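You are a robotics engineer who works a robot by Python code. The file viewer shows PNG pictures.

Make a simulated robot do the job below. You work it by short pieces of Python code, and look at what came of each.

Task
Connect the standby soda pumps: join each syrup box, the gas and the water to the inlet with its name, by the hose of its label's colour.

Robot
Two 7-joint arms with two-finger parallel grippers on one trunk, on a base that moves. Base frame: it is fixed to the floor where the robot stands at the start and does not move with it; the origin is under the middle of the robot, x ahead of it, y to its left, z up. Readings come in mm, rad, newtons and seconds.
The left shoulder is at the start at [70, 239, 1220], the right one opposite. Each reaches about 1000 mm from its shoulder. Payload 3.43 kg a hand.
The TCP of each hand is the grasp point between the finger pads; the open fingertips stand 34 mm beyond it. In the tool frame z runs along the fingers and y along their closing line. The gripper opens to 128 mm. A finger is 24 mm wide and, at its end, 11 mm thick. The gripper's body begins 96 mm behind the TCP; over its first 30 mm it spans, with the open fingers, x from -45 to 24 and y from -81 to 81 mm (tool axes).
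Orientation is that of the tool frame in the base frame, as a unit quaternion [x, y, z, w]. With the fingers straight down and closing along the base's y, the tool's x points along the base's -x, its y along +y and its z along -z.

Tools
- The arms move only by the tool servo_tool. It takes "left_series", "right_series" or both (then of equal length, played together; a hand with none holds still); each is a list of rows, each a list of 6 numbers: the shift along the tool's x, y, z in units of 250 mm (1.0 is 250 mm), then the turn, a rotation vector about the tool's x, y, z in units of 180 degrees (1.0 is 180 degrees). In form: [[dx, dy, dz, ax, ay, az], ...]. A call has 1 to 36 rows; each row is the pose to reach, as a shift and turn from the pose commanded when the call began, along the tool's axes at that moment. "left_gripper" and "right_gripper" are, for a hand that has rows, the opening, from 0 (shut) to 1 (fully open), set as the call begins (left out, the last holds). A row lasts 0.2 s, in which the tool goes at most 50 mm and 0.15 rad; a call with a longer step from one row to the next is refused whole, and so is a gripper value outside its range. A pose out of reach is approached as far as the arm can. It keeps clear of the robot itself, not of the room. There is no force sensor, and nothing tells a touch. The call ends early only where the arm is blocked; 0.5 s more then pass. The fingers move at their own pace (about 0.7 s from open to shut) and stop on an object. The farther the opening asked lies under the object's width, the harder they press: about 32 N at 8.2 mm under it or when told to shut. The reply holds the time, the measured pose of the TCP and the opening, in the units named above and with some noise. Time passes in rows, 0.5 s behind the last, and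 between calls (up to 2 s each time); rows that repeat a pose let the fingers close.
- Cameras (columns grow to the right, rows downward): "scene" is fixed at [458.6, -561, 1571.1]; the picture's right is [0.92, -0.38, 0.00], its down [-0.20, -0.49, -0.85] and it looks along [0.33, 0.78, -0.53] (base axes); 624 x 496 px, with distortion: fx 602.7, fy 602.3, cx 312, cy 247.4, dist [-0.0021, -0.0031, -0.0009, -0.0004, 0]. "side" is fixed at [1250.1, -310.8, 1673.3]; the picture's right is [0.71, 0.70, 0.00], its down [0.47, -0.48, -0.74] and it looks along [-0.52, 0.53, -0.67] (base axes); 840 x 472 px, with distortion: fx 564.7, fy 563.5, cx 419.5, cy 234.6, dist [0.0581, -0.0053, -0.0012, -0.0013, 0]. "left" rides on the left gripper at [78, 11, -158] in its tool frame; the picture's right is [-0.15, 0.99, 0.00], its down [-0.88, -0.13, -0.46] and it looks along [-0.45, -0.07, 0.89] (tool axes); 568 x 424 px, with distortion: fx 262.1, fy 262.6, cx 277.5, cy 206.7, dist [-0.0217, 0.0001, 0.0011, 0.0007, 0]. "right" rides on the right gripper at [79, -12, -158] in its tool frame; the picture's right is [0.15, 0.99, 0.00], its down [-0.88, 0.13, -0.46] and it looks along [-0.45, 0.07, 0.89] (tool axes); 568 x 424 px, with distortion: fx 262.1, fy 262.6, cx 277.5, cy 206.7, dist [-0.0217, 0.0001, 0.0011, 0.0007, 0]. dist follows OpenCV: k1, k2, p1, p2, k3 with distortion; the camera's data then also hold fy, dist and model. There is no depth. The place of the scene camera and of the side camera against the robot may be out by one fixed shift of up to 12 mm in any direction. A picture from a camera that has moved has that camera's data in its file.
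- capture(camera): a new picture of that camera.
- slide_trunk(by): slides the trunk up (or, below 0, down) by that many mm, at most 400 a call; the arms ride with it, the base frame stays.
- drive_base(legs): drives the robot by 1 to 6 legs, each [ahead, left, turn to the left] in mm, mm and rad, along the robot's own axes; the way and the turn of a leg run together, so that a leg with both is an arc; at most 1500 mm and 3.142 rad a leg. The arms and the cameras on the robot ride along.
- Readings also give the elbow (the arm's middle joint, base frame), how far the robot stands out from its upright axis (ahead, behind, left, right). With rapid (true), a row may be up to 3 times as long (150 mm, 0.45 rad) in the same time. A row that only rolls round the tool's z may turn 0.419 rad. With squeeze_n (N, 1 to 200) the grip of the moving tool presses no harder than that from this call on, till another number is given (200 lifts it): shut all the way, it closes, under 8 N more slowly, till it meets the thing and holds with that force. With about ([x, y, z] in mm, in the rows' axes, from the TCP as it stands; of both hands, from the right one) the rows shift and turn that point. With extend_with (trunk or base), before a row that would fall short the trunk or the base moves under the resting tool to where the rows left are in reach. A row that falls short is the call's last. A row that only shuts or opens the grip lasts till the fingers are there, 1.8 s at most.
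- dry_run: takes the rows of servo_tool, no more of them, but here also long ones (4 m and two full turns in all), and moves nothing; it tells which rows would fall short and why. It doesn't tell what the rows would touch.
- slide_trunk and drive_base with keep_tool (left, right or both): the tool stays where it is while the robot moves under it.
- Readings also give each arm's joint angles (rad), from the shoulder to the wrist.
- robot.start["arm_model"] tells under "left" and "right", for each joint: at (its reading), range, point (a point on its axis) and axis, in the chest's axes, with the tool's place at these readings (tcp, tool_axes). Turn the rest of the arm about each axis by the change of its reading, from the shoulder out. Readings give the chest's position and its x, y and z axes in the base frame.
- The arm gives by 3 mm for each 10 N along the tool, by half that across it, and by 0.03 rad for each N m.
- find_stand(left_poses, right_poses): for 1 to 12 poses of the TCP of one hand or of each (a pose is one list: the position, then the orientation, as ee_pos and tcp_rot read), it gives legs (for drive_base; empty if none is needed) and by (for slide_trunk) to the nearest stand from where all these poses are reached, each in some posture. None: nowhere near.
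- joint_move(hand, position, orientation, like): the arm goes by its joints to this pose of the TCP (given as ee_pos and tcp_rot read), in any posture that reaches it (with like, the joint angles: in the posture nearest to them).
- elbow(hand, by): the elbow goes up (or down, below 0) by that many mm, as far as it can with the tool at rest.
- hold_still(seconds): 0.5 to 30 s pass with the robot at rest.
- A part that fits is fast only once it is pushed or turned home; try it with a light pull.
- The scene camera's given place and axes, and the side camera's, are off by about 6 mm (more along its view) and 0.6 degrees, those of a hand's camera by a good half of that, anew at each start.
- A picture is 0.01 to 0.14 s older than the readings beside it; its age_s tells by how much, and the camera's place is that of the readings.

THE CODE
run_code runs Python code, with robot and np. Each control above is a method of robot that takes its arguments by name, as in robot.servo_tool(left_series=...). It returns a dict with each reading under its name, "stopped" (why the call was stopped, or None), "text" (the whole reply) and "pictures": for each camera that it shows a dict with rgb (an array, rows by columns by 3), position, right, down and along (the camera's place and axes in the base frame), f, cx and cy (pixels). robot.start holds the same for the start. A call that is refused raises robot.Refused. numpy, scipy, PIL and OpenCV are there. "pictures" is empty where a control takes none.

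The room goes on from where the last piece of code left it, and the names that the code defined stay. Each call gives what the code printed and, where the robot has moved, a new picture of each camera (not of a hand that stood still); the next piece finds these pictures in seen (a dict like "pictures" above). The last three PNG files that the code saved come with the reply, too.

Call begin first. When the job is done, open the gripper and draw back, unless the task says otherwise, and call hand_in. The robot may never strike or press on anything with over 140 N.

Request:
begin()

```text
The code runs in /workdir/runs/start0.
time: 0.0
left_ee_pos: [526.3, 356.2, 1230.9]
left_tcp_rot: [-0.001, 1.0, -0.001, -0.001]
left_gripper_width: 128.0
left_joint angles: [1.915, 0.977, -1.34, 1.81, -1.237, 2.011, -2.21]
left_elbow: [319.1, 576.8, 1316.0]
right_ee_pos: [357.0, -58.0, 1298.8]
right_tcp_rot: [0.0, 1.0, 0.0, -0.001]
right_gripper_width: 127.7
right_joint angles: [2.204, 0.426, -1.312, 2.046, -0.813, 1.719, -1.384]
right_elbow: [389.8, -387.3, 1465.3]
trunk travel left (down, up): [-700.0, 240.0]
robot x, y, heading: [-0.4, -2.5, -0.002]
stands out: [584.0, 299.0, 658.0, 458.0]
chest position: [3.6, 1.9, 1219.4]
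chest axes: [[1.0, 0.0, -0.0036], [0.0, 1.0, -0.0011], [0.0036, 0.0011, 1.0]]
at 0 s; pictures: scene, right, left, side
```

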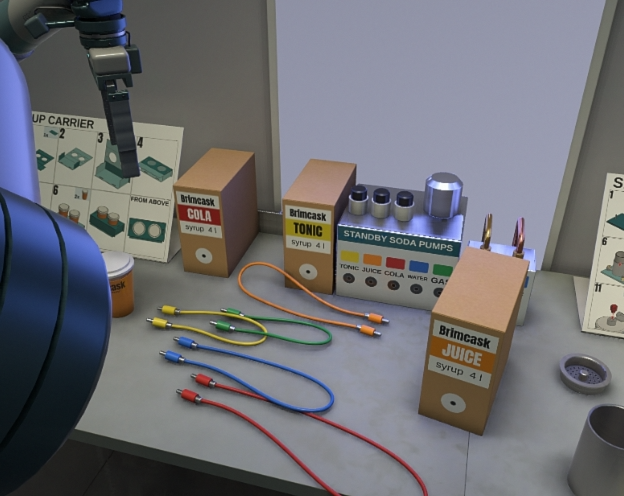

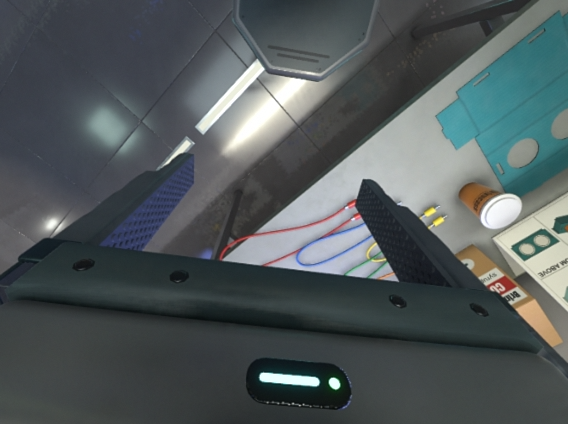

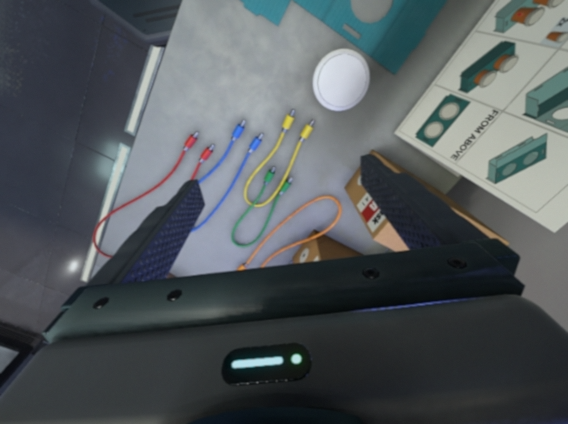

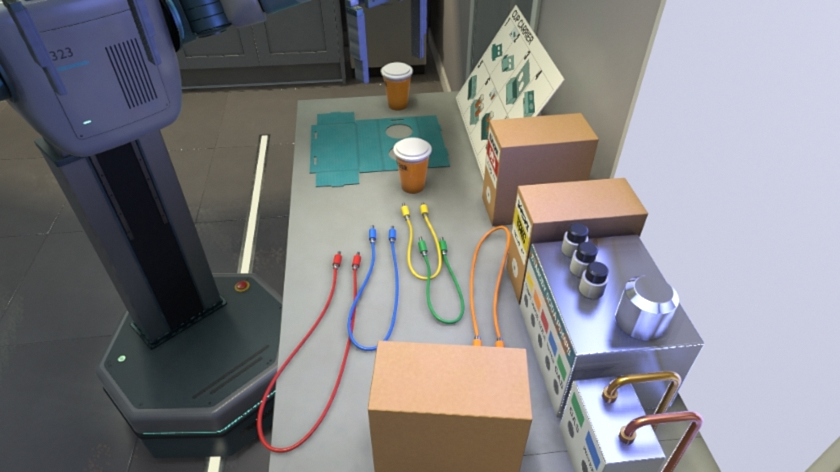

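```python
import numpy as np, cv2
from PIL import Image
s=robot.start
for k,v in s.items():
    if k not in('pictures','text'): print(k, v)
for c,p in s['pictures'].items():
    print(c,{k:(v if k!='rgb' else v.shape) for k,v in p.items()})
def save(img,name,sc=2,crop=None):
    if crop: img=img[crop[1]:crop[3],crop[0]:crop[2]]
    Image.fromarray(cv2.resize(img,None,fx=sc,fy=sc,interpolation=cv2.INTER_CUBIC)).save(name)
save(s['pictures']['scene']['rgb'],'a.png',3,(140,130,560,496))
save(s['pictures']['side']['rgb'],'b.png',3,(240,100,720,472))
```

```text
stopped None
time 0.0
left_ee_pos [526.3, 356.2, 1230.9]
left_tcp_rot [-0.001, 1.0, -0.001, -0.001]
left_gripper_width 128.0
left_joint angles [1.915, 0.977, -1.34, 1.81, -1.237, 2.011, -2.21]
left_elbow [319.1, 576.8, 1316.0]
right_ee_pos [357.0, -58.0, 1298.8]
right_tcp_rot [0.0, 1.0, 0.0, -0.001]
right_gripper_width 127.7
right_joint angles [2.204, 0.426, -1.312, 2.046, -0.813, 1.719, -1.384]
right_elbow [389.8, -387.3, 1465.3]
trunk travel left (down, up) [-700.0, 240.0]
robot x, y, heading [-0.4, -2.5, -0.002]
stands out [584.0, 299.0, 658.0, 458.0]
chest position [3.6, 1.9, 1219.4]
chest axes [[1.0, 0.0, -0.0036], [0.0, 1.0, -0.0011], [0.0036, 0.0011, 1.0]]
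arm_model {'left': {'at': [1.91393, 0.97738, -1.34111, 1.81008, -1.23691, 2.01079, -2.21028], 'range': [[-1.15192, 2.96706], [-0.40143, 2.56563], [-2.56563, 2.56563], [0.03491, 2.51327], [-2.86234, 2.86234], [-2.00713, 2.00713], [-3.00197, 3.00197]], 'point': [[65.7, 162.0, 0.8], [65.7, 238.1, 0.9], [133.2, 344.6, 25.4], [313.2, 575.4, 98.6], [393.1, 519.3, 154.6], [516.2, 353.1, 252.7], [516.6, 353.2, 197.7]], 'axis': [[0.0, -1.0, -0.0011], [-0.3398, -0.001, 0.9405], [-0.5259, -0.8288, -0.1909], [0.5083, -0.1264, -0.8518], [-0.5379, 0.7259, -0.4287], [0.8019, 0.5974, 0.0053], [-0.0061, -0.0008, 1.0]], 'slides': [False, False, False, False, False, False, False], 'tcp': [517.6, 353.3, 16.7], 'tool_axes': [[-1.0, -0.0008, -0.0061], [-0.0008, 1.0, 0.0008], [0.0061, 0.0008, -1.0]]}, 'right': {'at': [2.20418, 0.42621, -1.31231, 2.04605, -0.81315, 1.71863, -1.38405], 'range': [[-1.15192, 2.96706], [-0.40143, 2.56563], [-2.56563, 2.56563], [0.03491, 2.51327], [-2.86234, 2.86234], [-2.00713, 2.00713], [-3.00197, 3.00197]], 'point': [[65.7, -164.6, 0.4], [65.7, -240.8, 0.3], [159.7, -294.0, 69.9], [384.8, -389.4, 246.6], [388.7, -283.6, 284.8], [346.5, -61.2, 318.5], [346.8, -61.1, 263.5]], 'axis': [[0.0, -1.0, -0.0011], [0.5947, 0.0009, -0.804], [0.732, -0.414, 0.541], [-0.6599, -0.2335, 0.7142], [-0.1844, 0.9718, 0.1474], [-0.9826, -0.1855, -0.0063], [0.0062, 0.0012, -1.0]], 'slides': [False, False, False, False, False, False, False], 'tcp': [348.0, -60.9, 82.6], 'tool_axes': [[-1.0, 0.0002, -0.0062], [0.0001, 1.0, 0.0012], [0.0062, 0.0012, -1.0]]}}
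scene {'position': array([ 458.6, -561. , 1571.1]), 'right': array([ 0.9233, -0.3841,  0.    ]), 'down': array([-0.2037, -0.4896, -0.8478]), 'along': array([ 0.3257,  0.7828, -0.5303]), 'f': 602.7, 'cx': 312.0, 'cy': 247.4, 'fy': 602.3, 'dist': array([-0.0021, -0.0031, -0.0009, -0.0004,  0.    ]), 'model': 'radial', 'age_s': 0.058, 'rgb': (496, 624, 3)}
right {'position': array([ 278.5,  -71.1, 1457.8]), 'right': array([-1.454e-01,  9.893e-01, -7.000e-04]), 'down': array([0.8812, 0.1298, 0.4547]), 'along': array([ 0.4499,  0.0655, -0.8907]), 'f': 262.1, 'cx': 277.5, 'cy': 206.7, 'fy': 262.6, 'dist': array([-0.0217,  0.0001,  0.0011,  0.0007,  0.    ]), 'model': 'radial', 'age_s': 0.032, 'rgb': (424, 568, 3)}
left {'position': array([ 448.1,  368.1, 1389.3]), 'right': array([1.435e-01, 9.896e-01, 5.000e-04]), 'down': array([ 0.8815, -0.1281,  0.4544]), 'along': array([ 0.4497, -0.0648, -0.8908]), 'f': 262.1, 'cx': 277.5, 'cy': 206.7, 'fy': 262.6, 'dist': array([-0.0217,  0.0001,  0.0011,  0.0007,  0.    ]), 'model': 'radial', 'age_s': 0.036, 'rgb': (424, 568, 3)}
side {'position': array([1250.1, -310.8, 1673.3]), 'right': array([0.7119, 0.7023, 0.    ]), 'down': array([ 0.4739, -0.4804, -0.738 ]), 'along': array([-0.5183,  0.5254, -0.6748]), 'f': 564.7, 'cx': 419.5, 'cy': 234.6, 'fy': 563.5, 'dist': array([ 0.0581, -0.0053, -0.0012, -0.0013,  0.    ]), 'model': 'radial', 'age_s': 0.089, 'rgb': (472, 840, 3)}
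at 0 s; pictures: a.png, b.png
```

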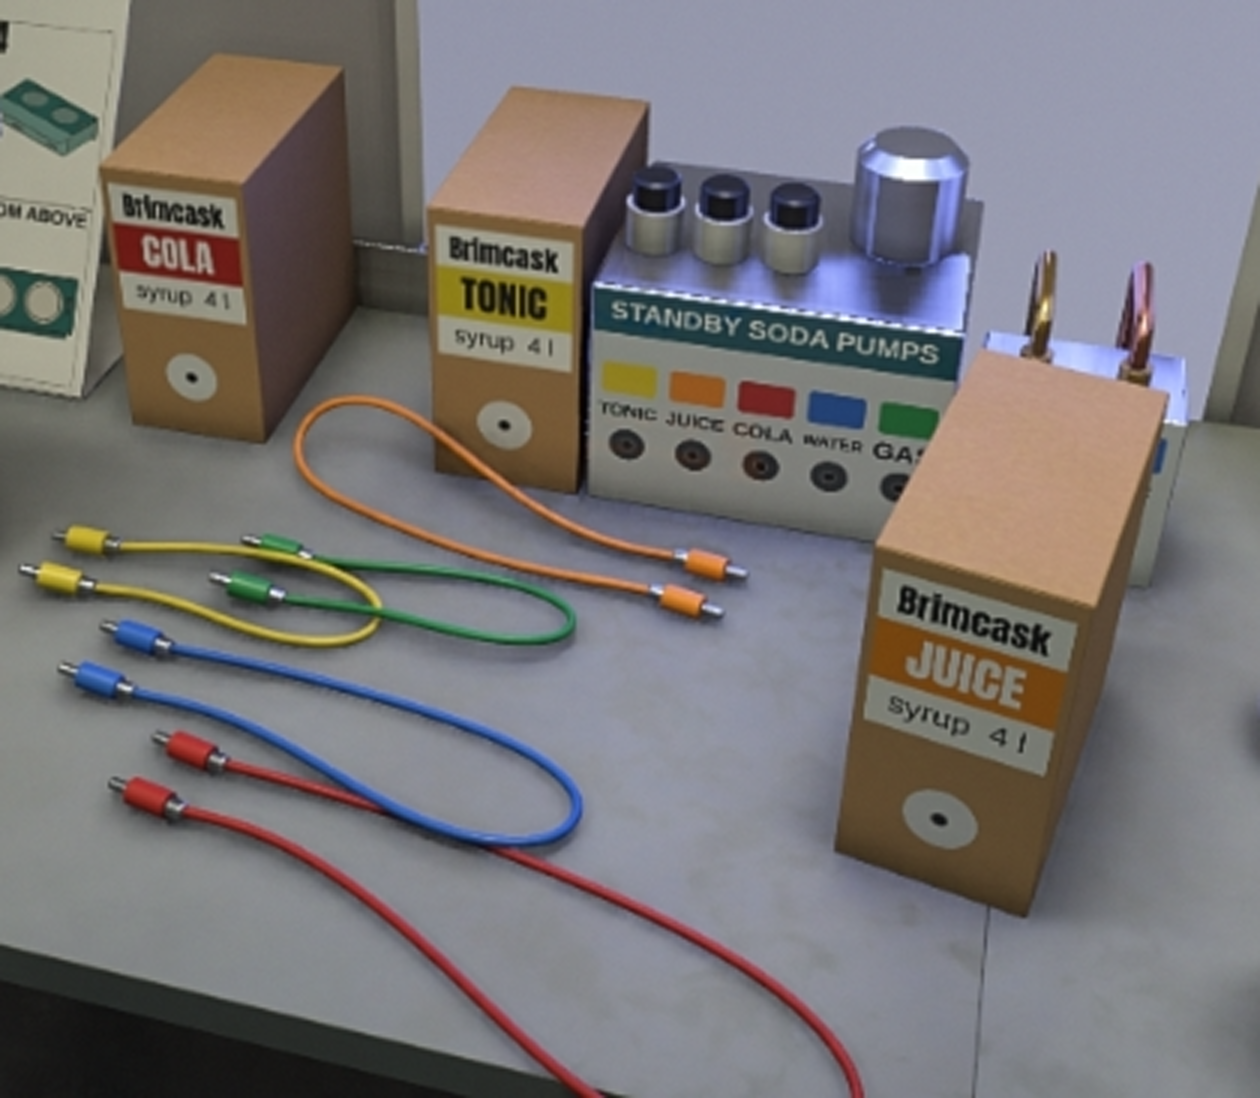

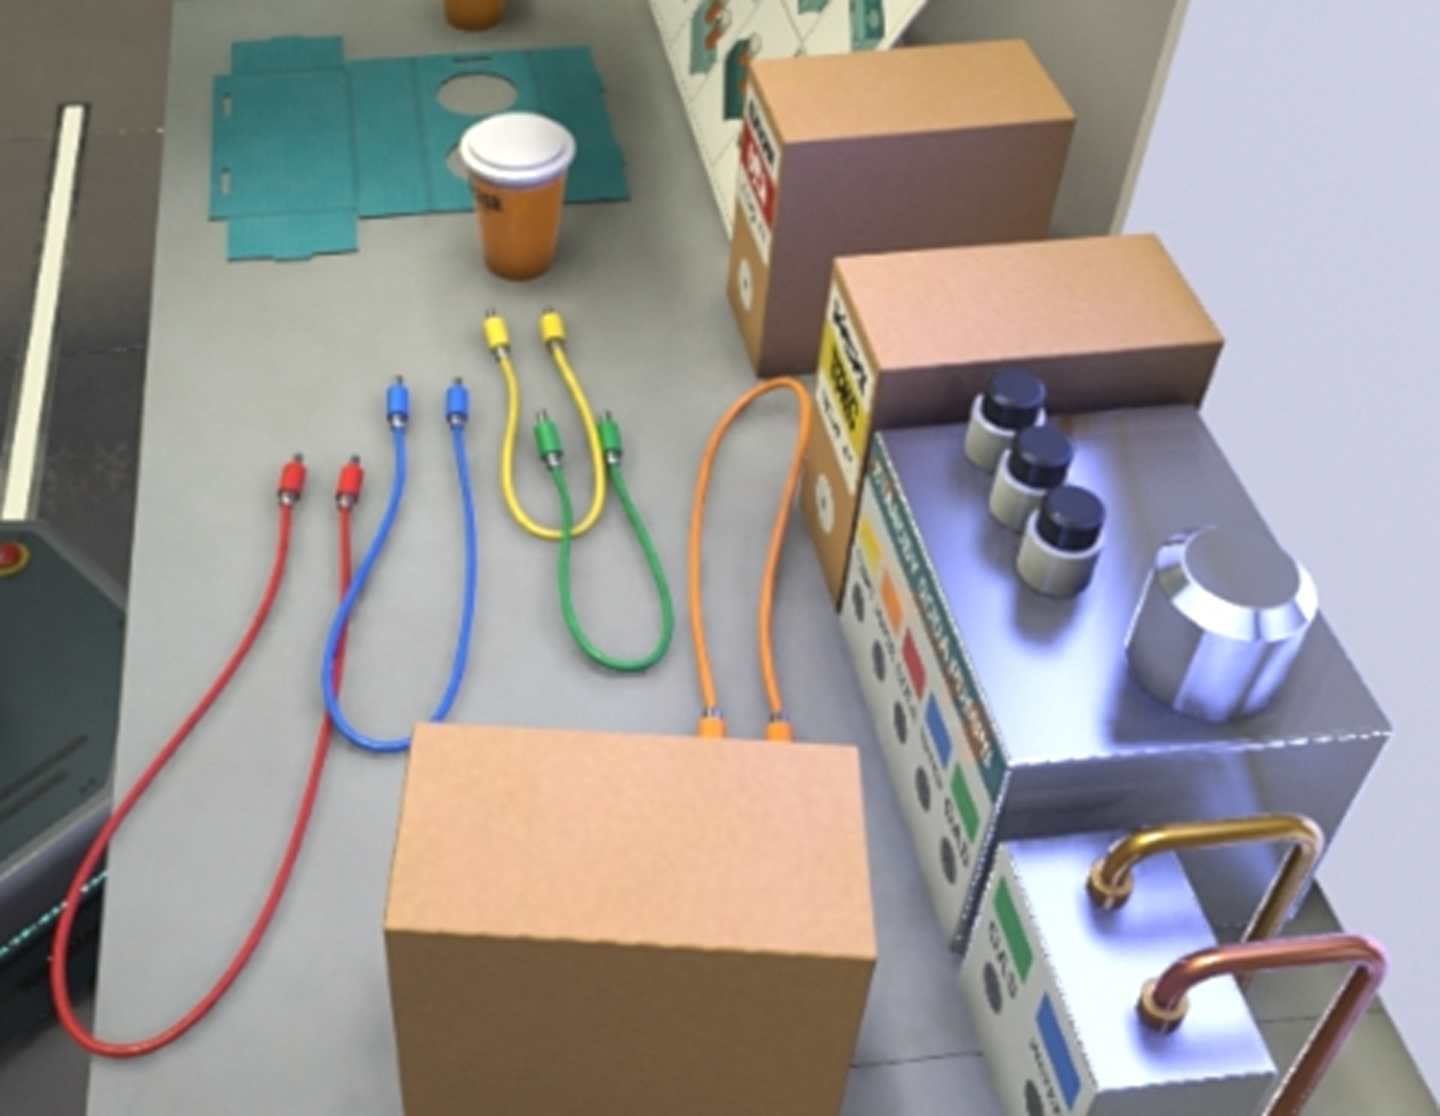

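```python
from scipy.spatial.transform import Rotation as Rot
from scipy.optimize import least_squares
np.set_printoptions(precision=1,suppress=True,linewidth=160)
def Kd(p):
    return np.array([[p['f'],0,p['cx']],[0,p.get('fy',p['f']),p['cy']],[0,0,1.]]), np.array(p.get('dist',np.zeros(5)),float)
def Rc(p): return np.array([p['right'],p['down'],p['along']],float)
def ray(p,uv):
    K,d=Kd(p)
    n=cv2.undistortPoints(np.array(uv,float).reshape(1,1,2),K,d).ravel()
    v=Rc(p).T@np.array([n[0],n[1],1.]); return np.array(p['position'],float), v/np.linalg.norm(v)
def proj(p,X):
    X=np.atleast_2d(np.array(X,float)); K,d=Kd(p)
    c=(X-p['position'])@Rc(p).T
    uv,_=cv2.projectPoints(c.reshape(-1,1,3),np.zeros(3),np.zeros(3),K,d)
    return uv.reshape(-1,2).squeeze()
def onz(p,uv,z):
    o,v=ray(p,uv); return o+v*(z-o[2])/v[2]
def onplane(p,uv,P0,n):
    o,v=ray(p,uv); return o+v*np.dot(np.array(P0)-o,n)/np.dot(v,n)
def tri(obs):
    A=np.zeros((3,3));b=np.zeros(3);rs=[]
    for p,uv in obs:
        o,v=ray(p,uv);M=np.eye(3)-np.outer(v,v);A+=M;b+=M@o;rs.append((o,M))
    X=np.linalg.solve(A,b)
    return X,np.array([np.linalg.norm(M@(X-o)) for o,M in rs])
P0=robot.start['pictures']
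sc=lambda u,v:(P0['scene'],((u+.5)/3-.5+140,(v+.5)/3-.5+130))
sd=lambda u,v:(P0['side'],((u+.5)/3-.5+240,(v+.5)/3-.5+100))
pts={'red1':[sc(148,795),sd(292,478)],'red2':[sc(190,749),sd(349,480)],'blue1':[sc(98,679),sd(398,400)],'blue2':[sc(138,637),sd(457,400)],
'yel1':[sc(59,578),sd(496,331)],'yel2':[sc(86,541),sd(553,326)],'grn1':[sc(248,587),sd(547,436)],'grn2':[sc(281,545),sd(610,436)],
'colaSock':[sc(191,377),sd(746,285)],'tonicSock':[sc(504,425),sd(824,503)],
'iTonic':[sc(626,444),sd(859,602)],'iJuice':[sc(692,455),sd(879,660)],'iCola':[sc(760,465),sd(900,723)],'iWater':[sc(828,476),sd(923,789)],'iGas':[sc(898,487),sd(948,860)],
'cola_tfl':[sc(101,166),sd(750,62)],'cola_tfr':[sc(243,183),sd(780,141)],'cola_tbr':[sc(345,67),sd(1075,118)],'cola_bfr':[sc(265,441),sd(760,375)],
'ton_tfl':[sc(429,208),sd(835,260)],'ton_tfr':[sc(584,226),sd(880,369)],'ton_tbr':[sc(649,102),sd(1223,342)],'ton_bfr':[sc(579,493),sd(838,606)],
'j_tfl':[sc(876,545),sd(414,724)],'j_tfr':[sc(1094,606),sd(386,930)],'j_tbr':[sc(1167,392),sd(875,959)],'j_tbl':[sc(980,351),sd(857,747)],
'pump_tfl':[sc(594,283),sd(877,432)],'pump_tfr':[sc(966,332),sd(1008,765)],'pump_tbr':[sc(984,201),sd(1391,732)],
'sup_tbl':[sc(987,333),sd(1171,833)],'sup_tbr':[sc(1186,358),sd(1276,1074)]}
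for k,o in pts.items(): print(k,*tri(o))
```

```text
red1 [544.9 162.  847.8] [2.8 2.8]
red2 [574.3 188.2 847.5] [2.6 2.6]
blue1 [538.3 265.4 848.2] [1.7 1.7]
blue2 [568.1 295.7 846.8] [1.1 1.1]
yel1 [534.3 368.2 848.8] [0.9 0.9]
yel2 [557.8 405.8 844.6] [0.3 0.3]
grn1 [641.8 314.  848. ] [1.6 1.6]
grn2 [672.8 346.3 847.7] [2.2 2.2]
colaSock [657.8 510.8 882.6] [1.9 1.9]
tonicSock [838.6 371.5 881.5] [2.7 2.7]
iTonic [905.4 319.8 880.8] [3.2 3.2]
iJuice [940.7 292.3 879.9] [3.4 3.4]
iCola [976.4 263.9 880.1] [4.2 4.2]
iWater [1011.6  236.5  879.5] [4.5 4.5]
iGas [1047.1  208.7  879.3] [4.6 4.6]
cola_tfl [ 619.2  540.4 1042.4] [0.1 0.1]
cola_tfr [ 698.2  475.3 1044.5] [0.3 0.3]
cola_tbr [ 820.   638.8 1041.1] [0.1 0.1]
cola_bfr [699.5 482.6 835.4] [1.4 1.4]
ton_tfl [ 799.6  402.9 1040.4] [0.8 0.8]
ton_tfr [ 879.4  339.9 1041.3] [1.6 1.6]
ton_tbr [1003.1  500.6 1037.3] [1.5 1.5]
ton_bfr [879.8 340.1 836.1] [0.9 0.9]
j_tfl [ 873.7   -9.2 1042.2] [4.5 4.5]
j_tfr [ 941.6  -85.3 1041.1] [5.9 5.9]
j_tbr [1092.1   47.4 1037.9] [5.6 5.6]
j_tbl [1024.8  125.  1037.3] [3.2 3.2]
pump_tfl [886.4 337.2 999.7] [2.4 2.4]
pump_tfr [1068.6  193.  1000.4] [3.9 3.9]
pump_tbr [1186.9  343.5  994.9] [3.2 3.2]
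sup_tbl [1133.8  252.4  950.7] [4.3 4.3]
sup_tbr [1227.   170.3  956.3] [4.6 4.6]
at 0 s; pictures: none, as the robot has not moved
```

```python
th=np.radians(51.7)
RT=np.array([[np.cos(th),-np.sin(th),0],[np.sin(th),np.cos(th),0],[0,0,1]]) # table->base
def toT(X): return np.array(X,float)@RT
def toB(X): return np.array(X,float)@RT.T
for k,o in pts.items(): print(k,toT(tri(o)[0]))
def ortho(p,z,xr=(300,1050),yr=(-1000,0),res=1.0):
    xs=np.arange(xr[1],xr[0],-res); ys=np.arange(yr[1],yr[0],-res)
    X,Y=np.meshgrid(xs,ys,indexing='ij')
    P=toB(np.stack([X,Y,np.full_like(X,z)],-1).reshape(-1,3))
    uv=proj(p,P).reshape(X.shape+(2,)).astype(np.float32)
    c=((P-p['position'])@Rc(p).T)
    bad=((c[:,2]<1)|(np.hypot(c[:,0],c[:,1])>1.6*c[:,2])).reshape(X.shape)
    im=cv2.remap(p['rgb'],uv[...,0],uv[...,1],cv2.INTER_CUBIC); im[bad]=0
    return im
def grid(im,xr,yr,res,step=100):
    im=im.copy()
    for x in range(int(np.ceil(xr[0]/step))*step,int(xr[1]),step):
        r=int(round((xr[1]-x)/res)); cv2.line(im,(0,r),(12,r),(255,255,0),1); cv2.putText(im,str(x),(14,r+4),0,0.4,(255,255,0),1)
        for y in range(int(np.ceil(yr[0]/step))*step,int(yr[1]),step):
            c=int(round((yr[1]-y)/res)); cv2.drawMarker(im,(c,r),(255,255,255),cv2.MARKER_CROSS,7,1)
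    for y in range(int(np.ceil(yr[0]/step))*step,int(yr[1]),step):
        c=int(round((yr[1]-y)/res)); cv2.line(im,(c,0),(c,12),(255,255,0),1); cv2.putText(im,str(y),(c-15,26),0,0.4,(255,255,0),1)
    return im
xr=(300,1050);yr=(-1100,0)
Image.fromarray(grid(ortho(P0['scene'],843,xr,yr),xr,yr,1)).save('a.png')
Image.fromarray(grid(ortho(P0['side'],843,xr,yr),xr,yr,1)).save('b.png')
```

```text
red1 [ 464.9 -327.2  847.8]
red2 [ 503.6 -334.1  847.5]
blue1 [ 541.9 -257.9  848.2]
blue2 [ 584.1 -262.6  846.8]
yel1 [ 620.1 -191.1  848.8]
yel2 [ 664.2 -186.3  844.6]
grn1 [ 644.1 -309.   848. ]
grn2 [ 688.8 -313.4  847.7]
colaSock [ 808.5 -199.6  882.6]
tonicSock [ 811.2 -427.9  881.5]
iTonic [ 812.1 -512.3  880.8]
iJuice [ 812.4 -557.   879.9]
iCola [ 812.2 -602.7  880.1]
iWater [ 812.6 -647.3  879.5]
iGas [ 812.8 -692.4  879.3]
cola_tfl [ 807.9 -151.  1042.4]
cola_tfr [ 805.8 -253.3 1044.5]
cola_tbr [1009.6 -247.7 1041.1]
cola_bfr [ 812.2 -249.9  835.4]
ton_tfl [ 811.7 -377.8 1040.4]
ton_tfr [ 811.8 -479.4 1041.3]
ton_tbr [1014.6 -477.  1037.3]
ton_bfr [ 812.2 -479.7  836.1]
j_tfl [ 534.3 -691.3 1042.2]
j_tfr [ 516.7 -791.9 1041.1]
j_tbr [ 714.1 -827.7 1037.9]
j_tbl [ 733.2 -726.8 1037.3]
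pump_tfl [ 814.  -486.7  999.7]
pump_tfr [ 813.8 -718.9 1000.4]
pump_tbr [1005.2 -718.5  994.9]
sup_tbl [ 900.7 -733.3  950.7]
sup_tbr [ 894.1 -857.4  956.3]
at 0 s; pictures: a.png, b.png
```

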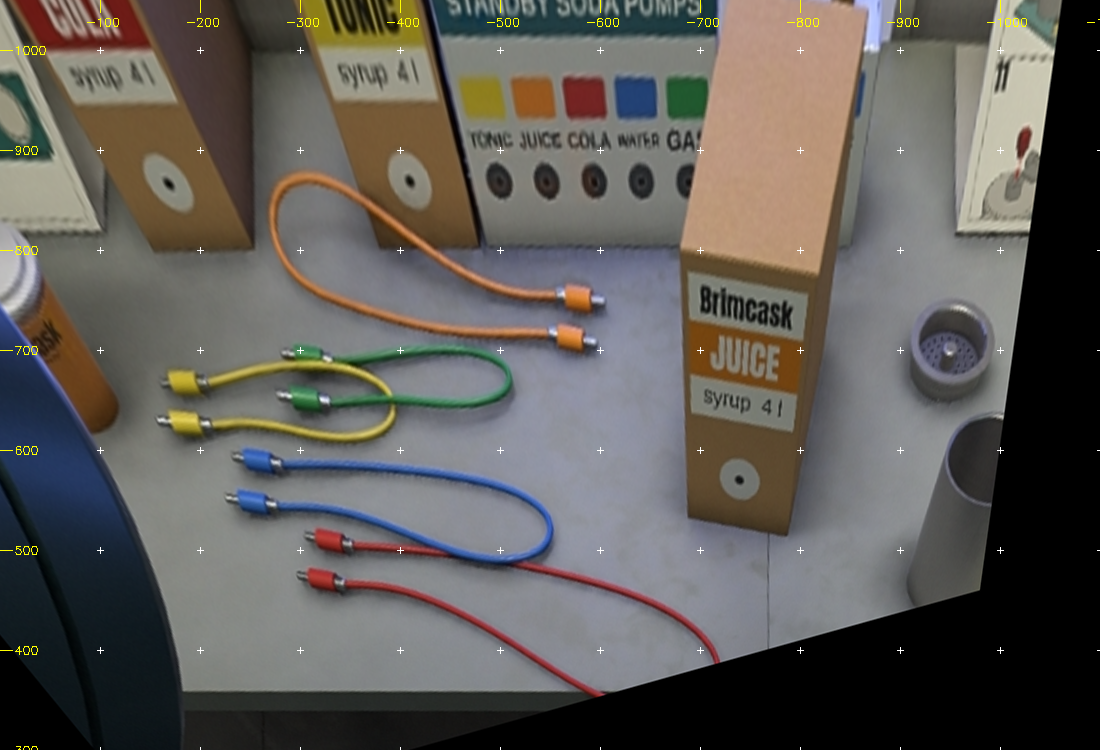

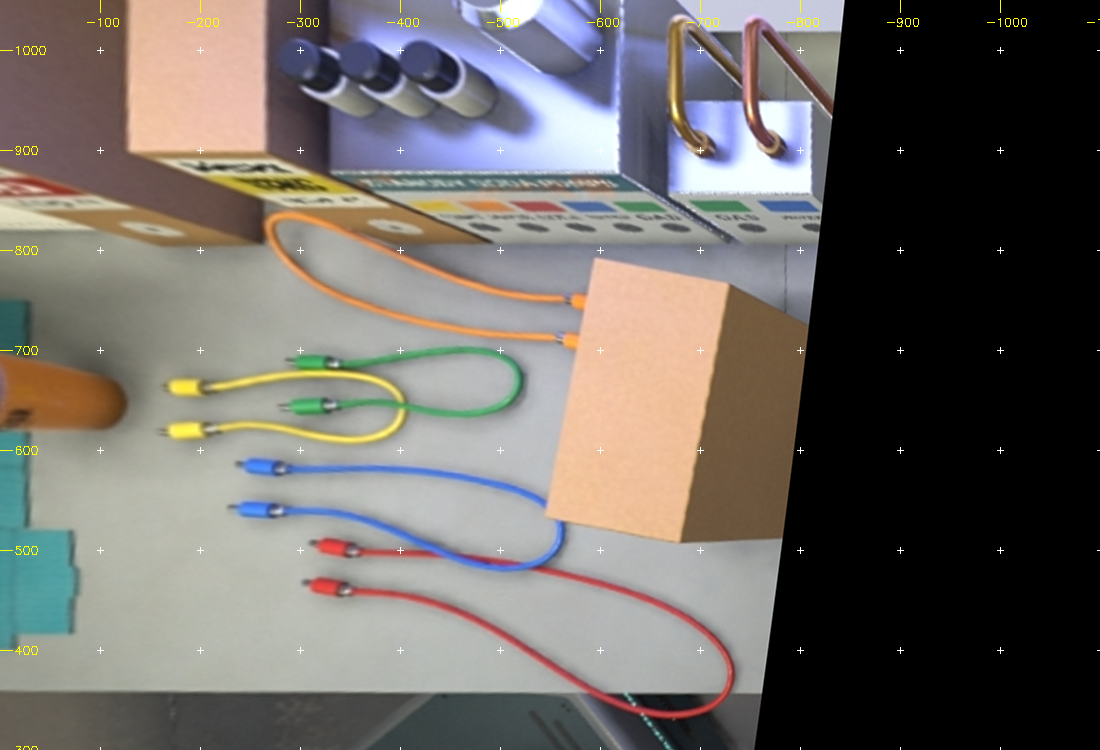

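```python
save(P0['right']['rgb'],'a.png',2.5)
save(P0['left']['rgb'],'b.png',4,(140,80,420,290))
xr=(-500,1100);yr=(-1200,700)
im=np.clip(ortho(P0['right'],0,xr,yr,2).astype(float)*1.8,0,255).astype(np.uint8)
Image.fromarray(grid(im,xr,yr,2,200)).save('c.png')
```

```text
at 0 s; pictures: a.png, b.png, c.png
```

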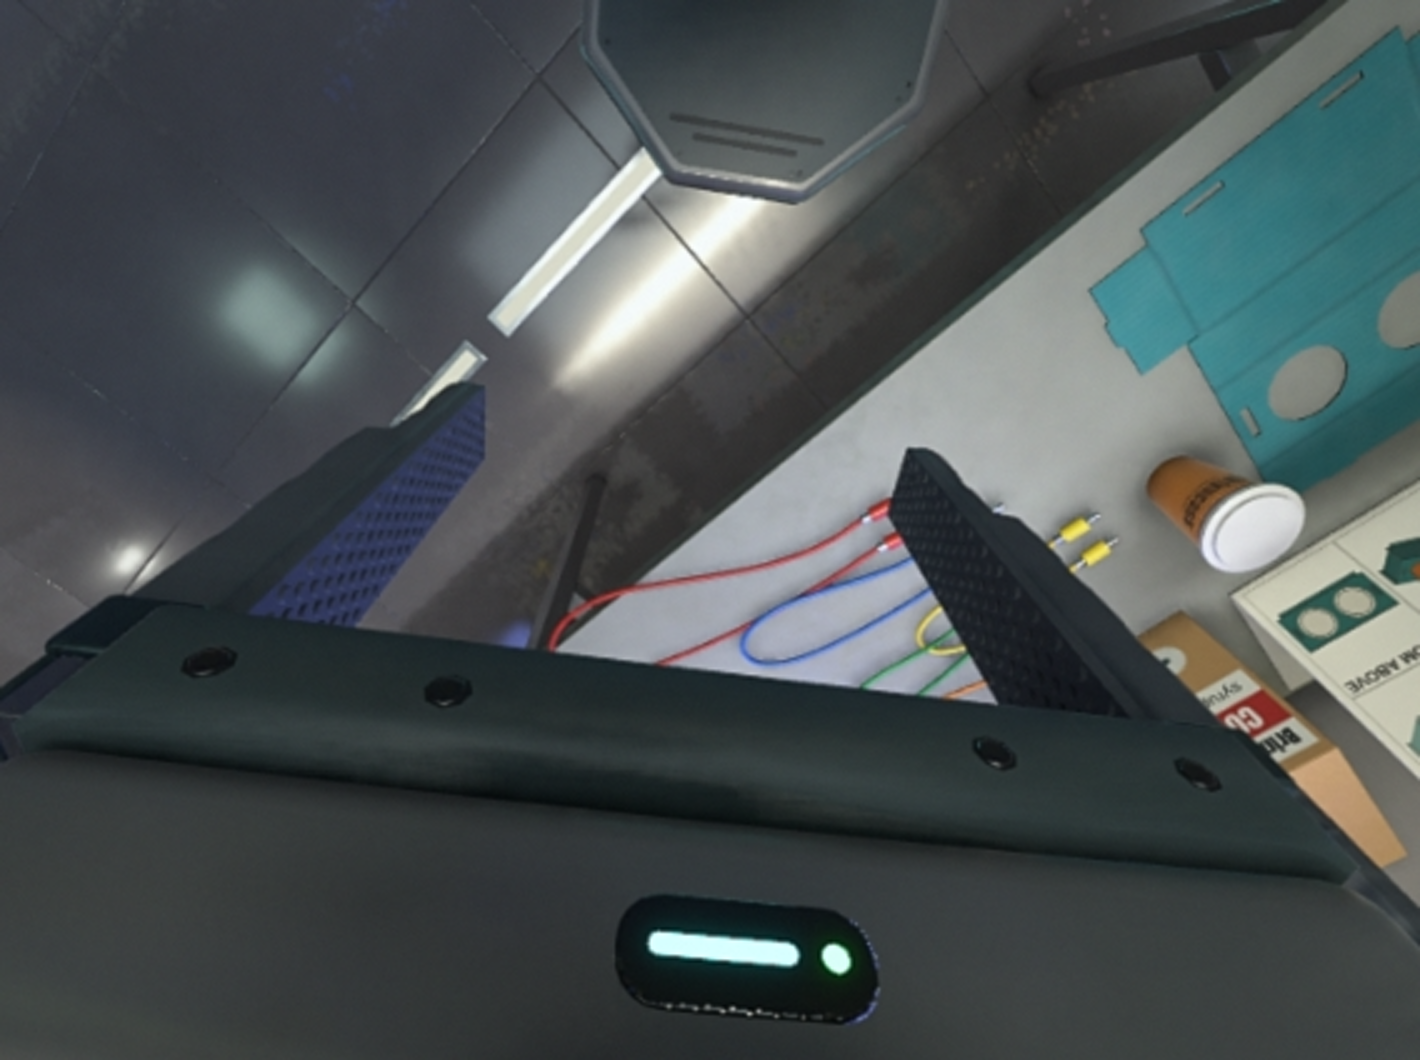

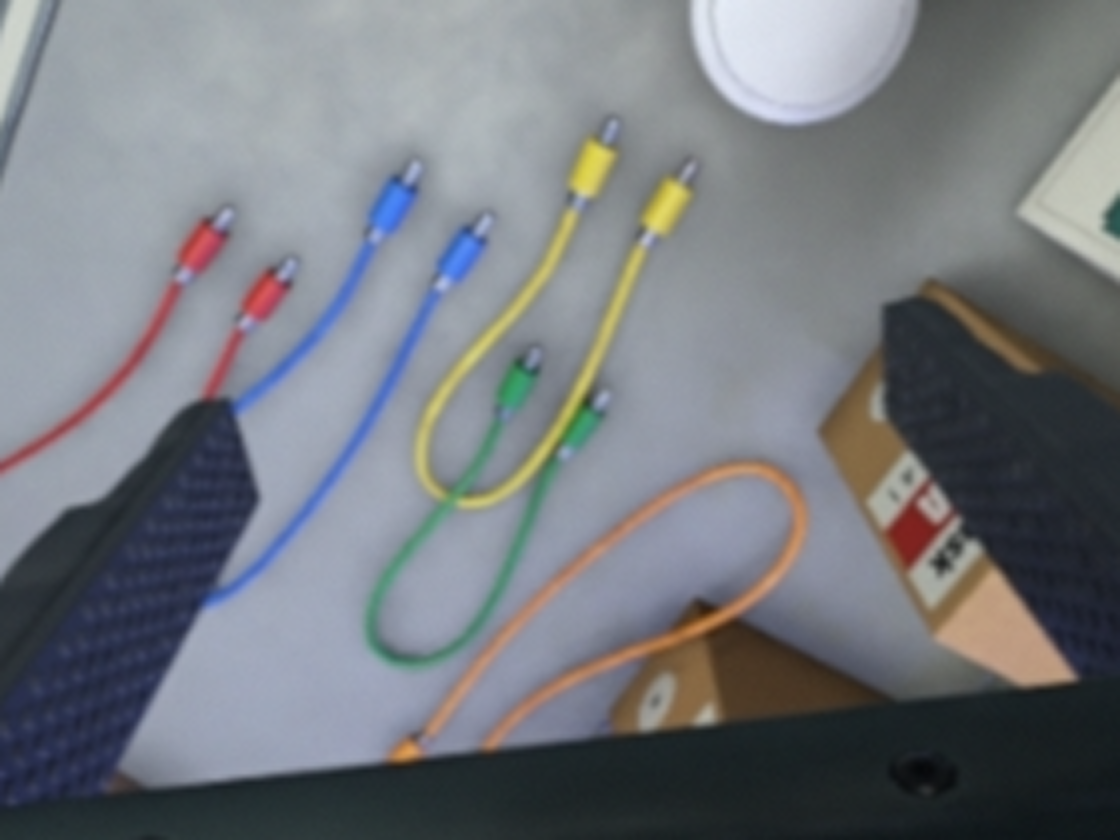

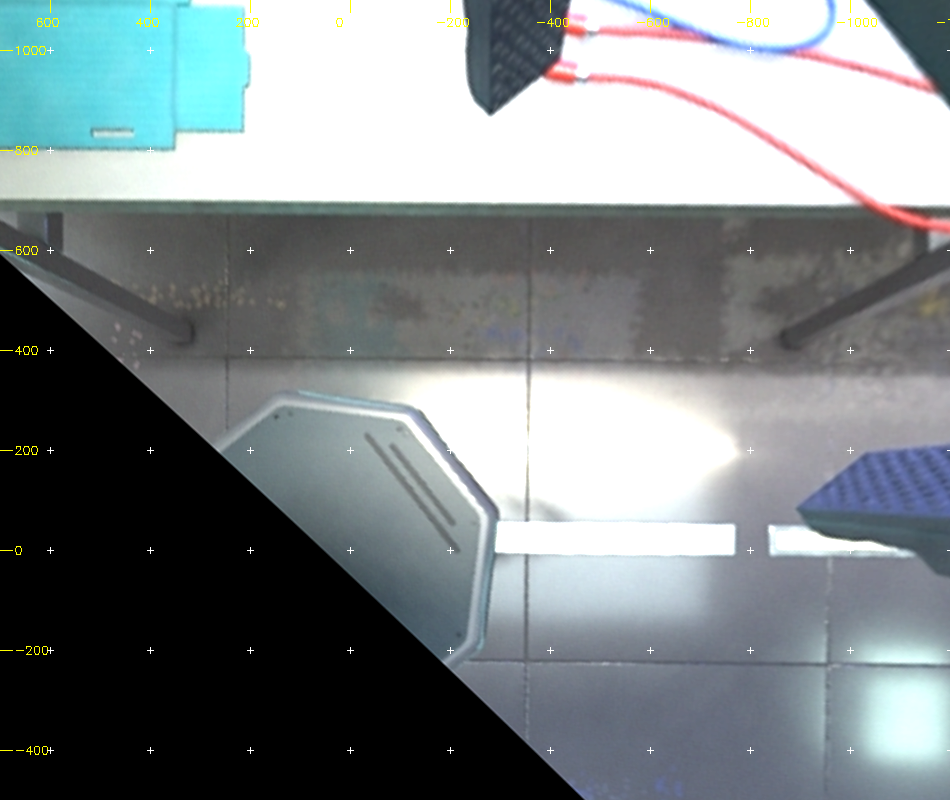

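```python
tb=toB([20,-330,0]); print(tb)
r=robot.drive_base(legs=[[float(tb[0]),float(tb[1]),0],[0,0,float(th)]])
print(r['text'])
```

```text
[ 271.4 -188.8    0. ]
time: 4.4
left_ee_pos: [299.3, 448.1, 1230.6]
left_tcp_rot: [-0.45, 0.893, -0.002, 0.0]
left_gripper_width: 128.0
left_joint angles: [1.915, 0.977, -1.34, 1.81, -1.236, 2.011, -2.21]
left_elbow: [-0.3, 412.1, 1316.1]
right_ee_pos: [530.2, 65.4, 1299.6]
right_tcp_rot: [-0.448, 0.894, -0.001, 0.0]
right_gripper_width: 127.7
right_joint angles: [2.204, 0.428, -1.312, 2.046, -0.812, 1.721, -1.386]
right_elbow: [812.4, -106.9, 1464.7]
trunk travel left (down, up): [-700.0, 240.0]
robot x, y, heading: [269.3, -186.6, 0.929]
stands out: [584.0, 299.0, 659.0, 457.0]
chest position: [270.9, -182.9, 1220.1]
chest axes: [[0.5973, 0.802, -0.0033], [-0.802, 0.5973, -0.0019], [0.0004, 0.0038, 1.0]]
at 4 s; pictures: scene, right, left, side
```

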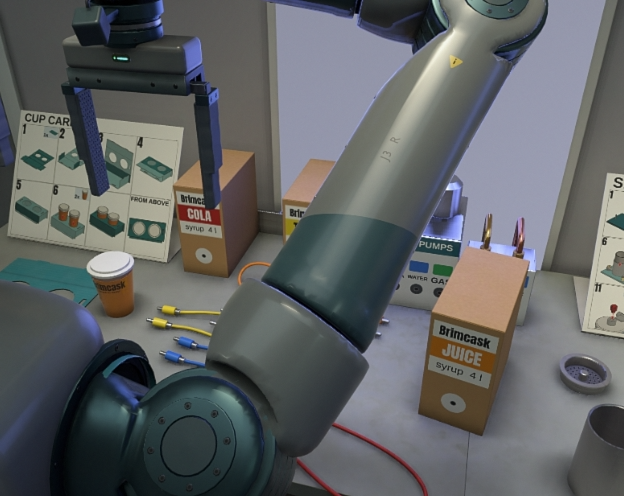

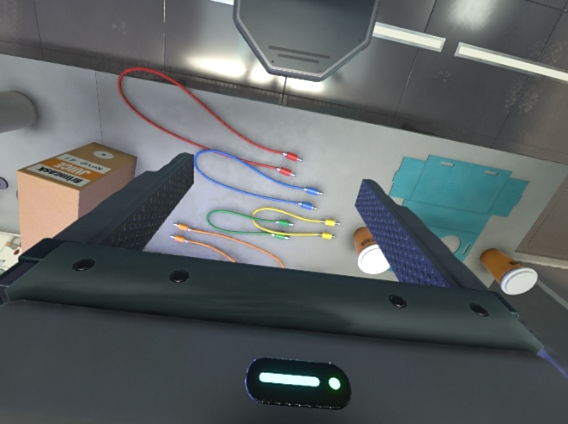

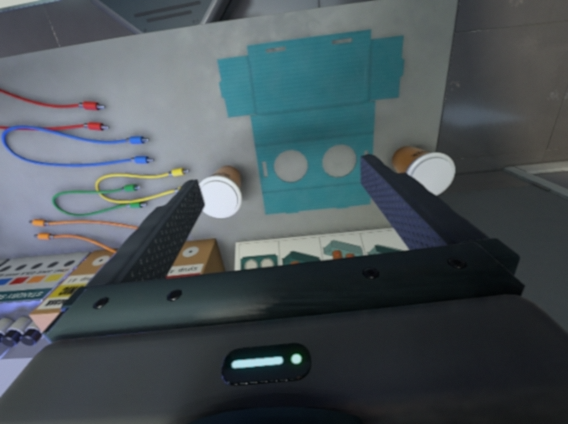

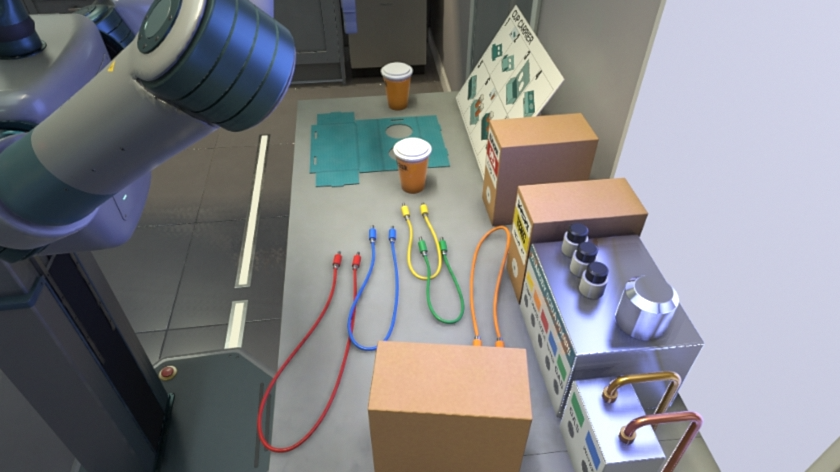

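```python
from scipy.spatial.transform import Slerp
S={'last':r}
CMD={}
def meas(h,r=None):
    r=r or S['last']
    return toT(r[h+'_ee_pos']), RT.T@Rot.from_quat(r[h+'_tcp_rot']).as_matrix()
def sync(h=None):
    for k in ([h] if h else ['left','right']): CMD[k]=meas(k)
sync()
def ori(yaw,tilt,roll=0):
    a=np.radians(tilt)
    R=np.array([[np.cos(a),0,np.sin(a)],[0,-1,0],[np.sin(a),0,-np.cos(a)]])
    return Rot.from_euler('z',yaw,degrees=True).as_matrix()@Rot.from_euler('x',roll,degrees=True).as_matrix()@R
def rowof(p0,R0,p,R):
    return [float(x) for x in np.r_[R0.T@(p-p0)/250, Rot.from_matrix(R0.T@R).as_rotvec()/np.pi]]
def interp(p0,R0,p1,R1,v=30,w=0.1,ease=True):
    ang=Rot.from_matrix(R0.T@R1).magnitude(); d=np.linalg.norm(p1-p0)
    n=max(1,int(np.ceil(max(d/v,ang/w))))
    ts=np.arange(1,n+1)/n
    if ease and n>=3:
        wt=np.r_[0.35,0.7,np.ones(n-1),0.7,0.35]; ts=np.cumsum(wt)/wt.sum()
    rv=Rot.from_matrix(R0.T@R1).as_rotvec()
    return [(p0+(p1-p0)*t, R0@Rot.from_rotvec(rv*t).as_matrix()) for t in ts]
def play(h,poses,grip=None,**kw):
    r=None
    for i in range(0,len(poses),36):
        ch=poses[i:i+36]; p0,R0=CMD[h]
        a={h+'_series':[rowof(p0,R0,p,R) for p,R in ch]}
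        if grip is not None and i==0: a[h+'_gripper']=float(grip)
        r=robot.servo_tool(**a,**kw); S['last']=r
        CMD[h]=ch[-1]
        if r['stopped']:
            print('STOPPED',r['stopped']); sync(h); raise RuntimeError('stopped')
    return r
def path(h,wps,v=30,w=0.1,grip=None,**kw):
    p0,R0=CMD[h]; poses=[]
    for p,R in wps:
        p=np.array(p,float) if p is not None else p0; R=R if R is not None else R0
        poses+=interp(p0,R0,p,R,v,w); p0,R0=p,R
    return play(h,poses,grip,**kw)
def go(h,p=None,R=None,**kw): return path(h,[(p,R)],**kw)
def dry(h,wps):
    p0,R0=CMD[h]
    r=robot.dry_run(**{h+'_series':[rowof(p0,R0,np.array(p,float),R) for p,R in wps]})
    return r['text']
def st(h='right'):
    p,R=meas(h); r=S['last']; pc,Rcm=CMD[h]
    print(h,'pos',p,'err',p-pc,'rerr',np.degrees(Rot.from_matrix(R@Rcm.T).as_rotvec()).round(2).tolist(),'w',r[h+'_gripper_width'],'q',r[h+'_joint angles'],'elb',toT(r[h+'_elbow']),'t',r['time'])
st('left');st('right')
print(dry('right',[([380,-450,1250],ori(90,0)),([480,-560,1200],ori(0,15))]))
r=path('right',[([380,-450,1270],ori(90,0)),([480,-560,1200],ori(0,15))],v=35,w=0.12)
st(); print(r['text']); print(r['pictures'].keys())
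```

```text
left pos [ 537.2   42.8 1230.6] err [0. 0. 0.] rerr [0.0, 0.0, 0.0] w 128.0 q [1.915, 0.977, -1.34, 1.81, -1.236, 2.011, -2.21] elb [ 323.2  255.6 1316.1] t 4.4
right pos [ 379.9 -375.6 1299.6] err [0. 0. 0.] rerr [0.0, 0.0, 0.0] w 127.7 q [2.204, 0.428, -1.312, 2.046, -0.812, 1.721, -1.386] elb [ 419.6 -703.8 1464.7] t 4.4
right hand would fall short: row 2 (row 2: joint 6, 7 at its end (1 is at the shoulder); short by 54.0 mm and 1.571 rad; another posture of the arm reaches the last pose; with extend_with the robot looks for a place from which the rows are in reach)
right pos [ 479.2 -562.4 1201. ] err [-0.8 -2.4  1. ] rerr [0.21, -0.06, 0.27] w 127.7 q [2.548, 0.885, -2.065, 2.307, -1.19, 1.36, 1.295] elb [ 281.4 -872.8 1454.9] t 12.5
time: 12.5
left_ee_pos: [301.2, 447.6, 1231.6]
left_tcp_rot: [-0.448, 0.894, -0.001, -0.001]
left_gripper_width: 128.0
left_joint angles: [1.913, 0.977, -1.34, 1.808, -1.237, 2.011, -2.211]
left_elbow: [-1.4, 413.0, 1317.7]
right_ee_pos: [738.4, 27.5, 1201.0]
right_tcp_rot: [0.891, 0.434, 0.117, -0.059]
right_gripper_width: 127.7
right_joint angles: [2.548, 0.885, -2.065, 2.307, -1.19, 1.36, 1.295]
right_elbow: [859.4, -320.1, 1454.9]
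right joints allow a turn about the tool's z of: [1.92, -4.363]
trunk travel left (down, up): [-700.0, 240.0]
robot x, y, heading: [269.3, -186.6, 0.929]
stands out: [584.0, 299.0, 657.0, 633.0]
chest position: [273.3, -184.3, 1219.8]
chest axes: [[0.598, 0.8015, -0.0033], [-0.8015, 0.598, -0.0003], [0.0017, 0.0028, 1.0]]
dict_keys([])
at 12 s; pictures: scene, right, side
```

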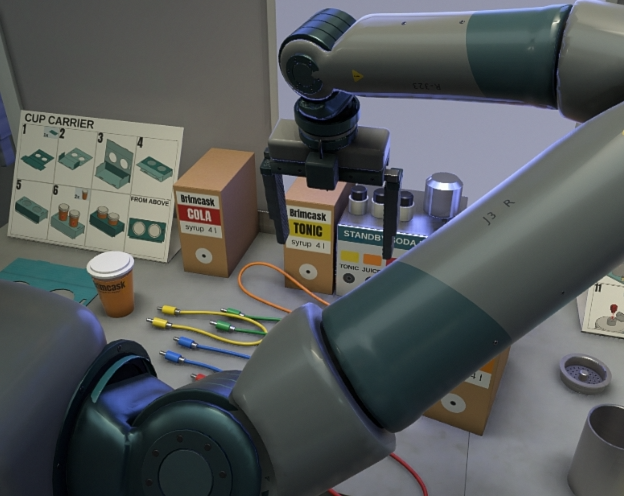

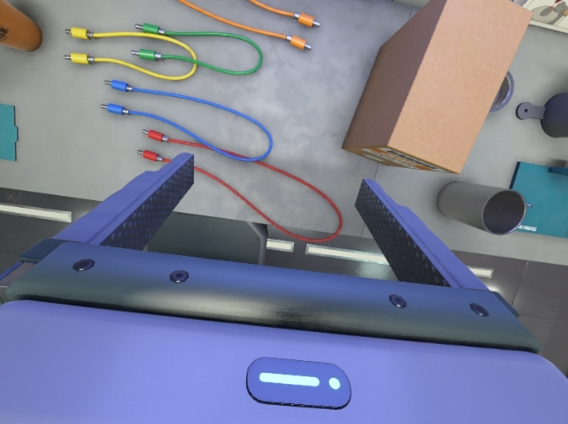

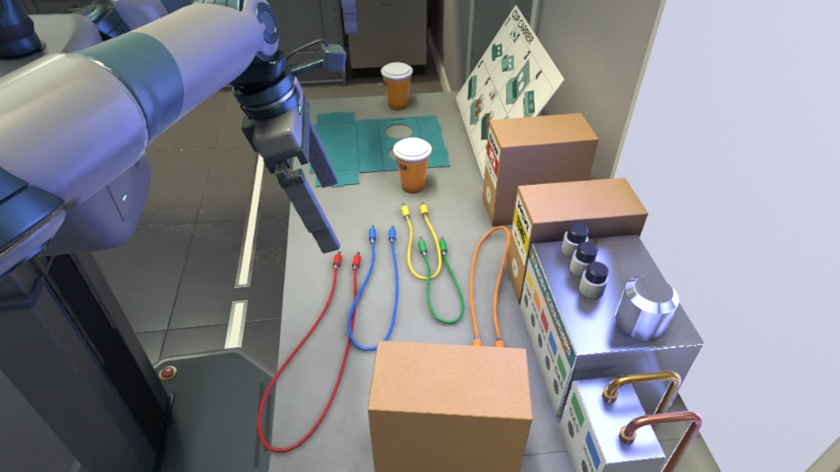

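```python
VIEWS=[]
def cap(c='right',keep=True):
    r=robot.capture(camera=c); 
    if 'right_ee_pos' in r: S['last']=r
    p=r['pictures'][c]; p=dict(p)
    if c in('left','right') and 'right_ee_pos' in r:
        p['tcp']=meas(c,r); p['cmd']=CMD[c]; p['w']=r[c+'_gripper_width']
    p['cam']=c
    if keep: VIEWS.append(p)
    return p
for i in range(4):
    p=cap(keep=False); print(toT(p['position']),p.get('tcp',[None])[0], S['last']['right_tcp_rot'],S['last']['chest position'])
print(dry('right',[([660,-560,1100],ori(0,45))]))
```

```text
[ 514.2 -551.4 1373.2] None [0.891, 0.434, 0.117, -0.059] [273.3, -184.3, 1219.8]
[ 514.2 -551.4 1373.2] None [0.891, 0.434, 0.117, -0.059] [273.3, -184.3, 1219.8]
[ 514.2 -551.4 1373.2] None [0.891, 0.434, 0.117, -0.059] [273.3, -184.3, 1219.8]
[ 514.2 -551.4 1373.2] None [0.891, 0.434, 0.117, -0.059] [273.3, -184.3, 1219.8]
every row is in reach
at 12 s; pictures: scene, side
```

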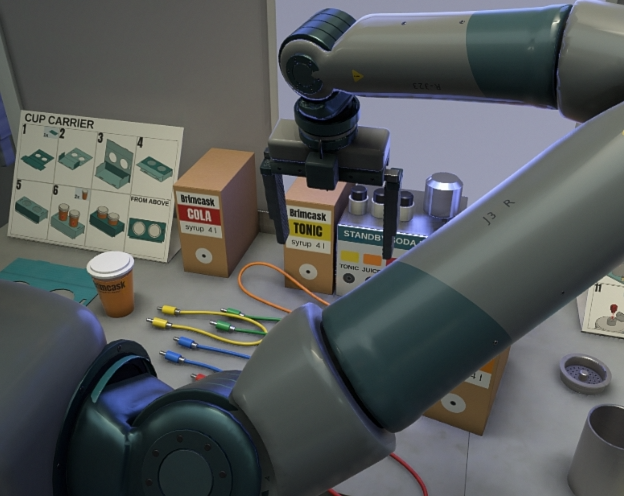

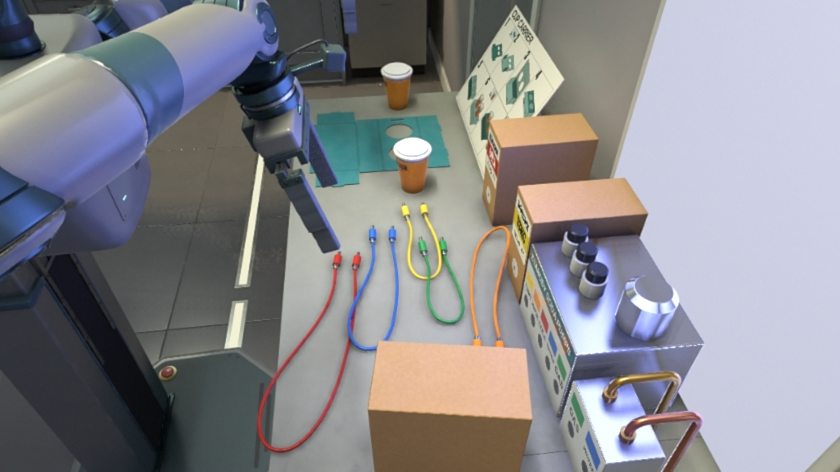

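```python
def hold(t=0.5):
    r=robot.hold_still(seconds=t); S['last']=r; return r
def cap(c='right',keep=True):
    r=robot.capture(camera=c); p=dict(r['pictures'][c])
    if c in('left','right'):
        p['tcp']=meas(c); p['cmd']=CMD[c]; p['w']=S['last'][c+'_gripper_width']; p['q']=S['last'][c+'_joint angles']
    p['cam']=c
    if keep: VIEWS.append(p)
    return p
for i in range(5):
    hold(); p=cap(keep=False); print(toT(p['position']),p['tcp'][0], S['last']['right_tcp_rot'],S['last']['chest position'],p['along'].tolist(), p['tcp'][1].T@(toT(p['position'])-p['tcp'][0]))
go('right',[660,-560,1100],ori(0,45),grip=0.3); hold(); st(); p=cap(); save(p['rgb'],'a.png',2.5)
```

```text
[ 514.1 -551.3 1373.3] [ 479.1 -562.3 1201.2] [0.891, 0.434, 0.117, -0.059] [273.3, -184.3, 1219.8] [-0.0755, -0.2012, -0.9767] [  78.6  -11.4 -157. ]
[ 514.1 -551.2 1373.3] [ 479.1 -562.3 1201.2] [0.891, 0.434, 0.117, -0.059] [273.3, -184.3, 1219.8] [-0.0755, -0.2012, -0.9767] [  78.5  -11.5 -157. ]
[ 514.1 -551.3 1373.3] [ 479.1 -562.3 1201.2] [0.891, 0.434, 0.117, -0.059] [273.3, -184.3, 1219.8] [-0.0755, -0.2013, -0.9766] [  78.6  -11.4 -157. ]
[ 514.1 -551.3 1373.3] [ 479.1 -562.3 1201.2] [0.891, 0.434, 0.117, -0.059] [273.3, -184.3, 1219.8] [-0.0756, -0.2012, -0.9767] [  78.6  -11.4 -157. ]
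[ 514.1 -551.3 1373.3] [ 479.1 -562.3 1201.2] [0.891, 0.434, 0.117, -0.059] [273.3, -184.3, 1219.8] [-0.0756, -0.2012, -0.9767] [  78.6  -11.4 -157. ]
right pos [ 658.2 -560.4 1101.2] err [-1.8 -0.4  1.2] rerr [-0.08, 0.06, 0.01] w 38.5 q [2.142, 0.853, -2.14, 2.267, -2.197, 1.162, 1.618] elb [ 368.3 -859.3 1367.4] t 18.1
at 18 s; pictures: scene, right, side, a.png
```

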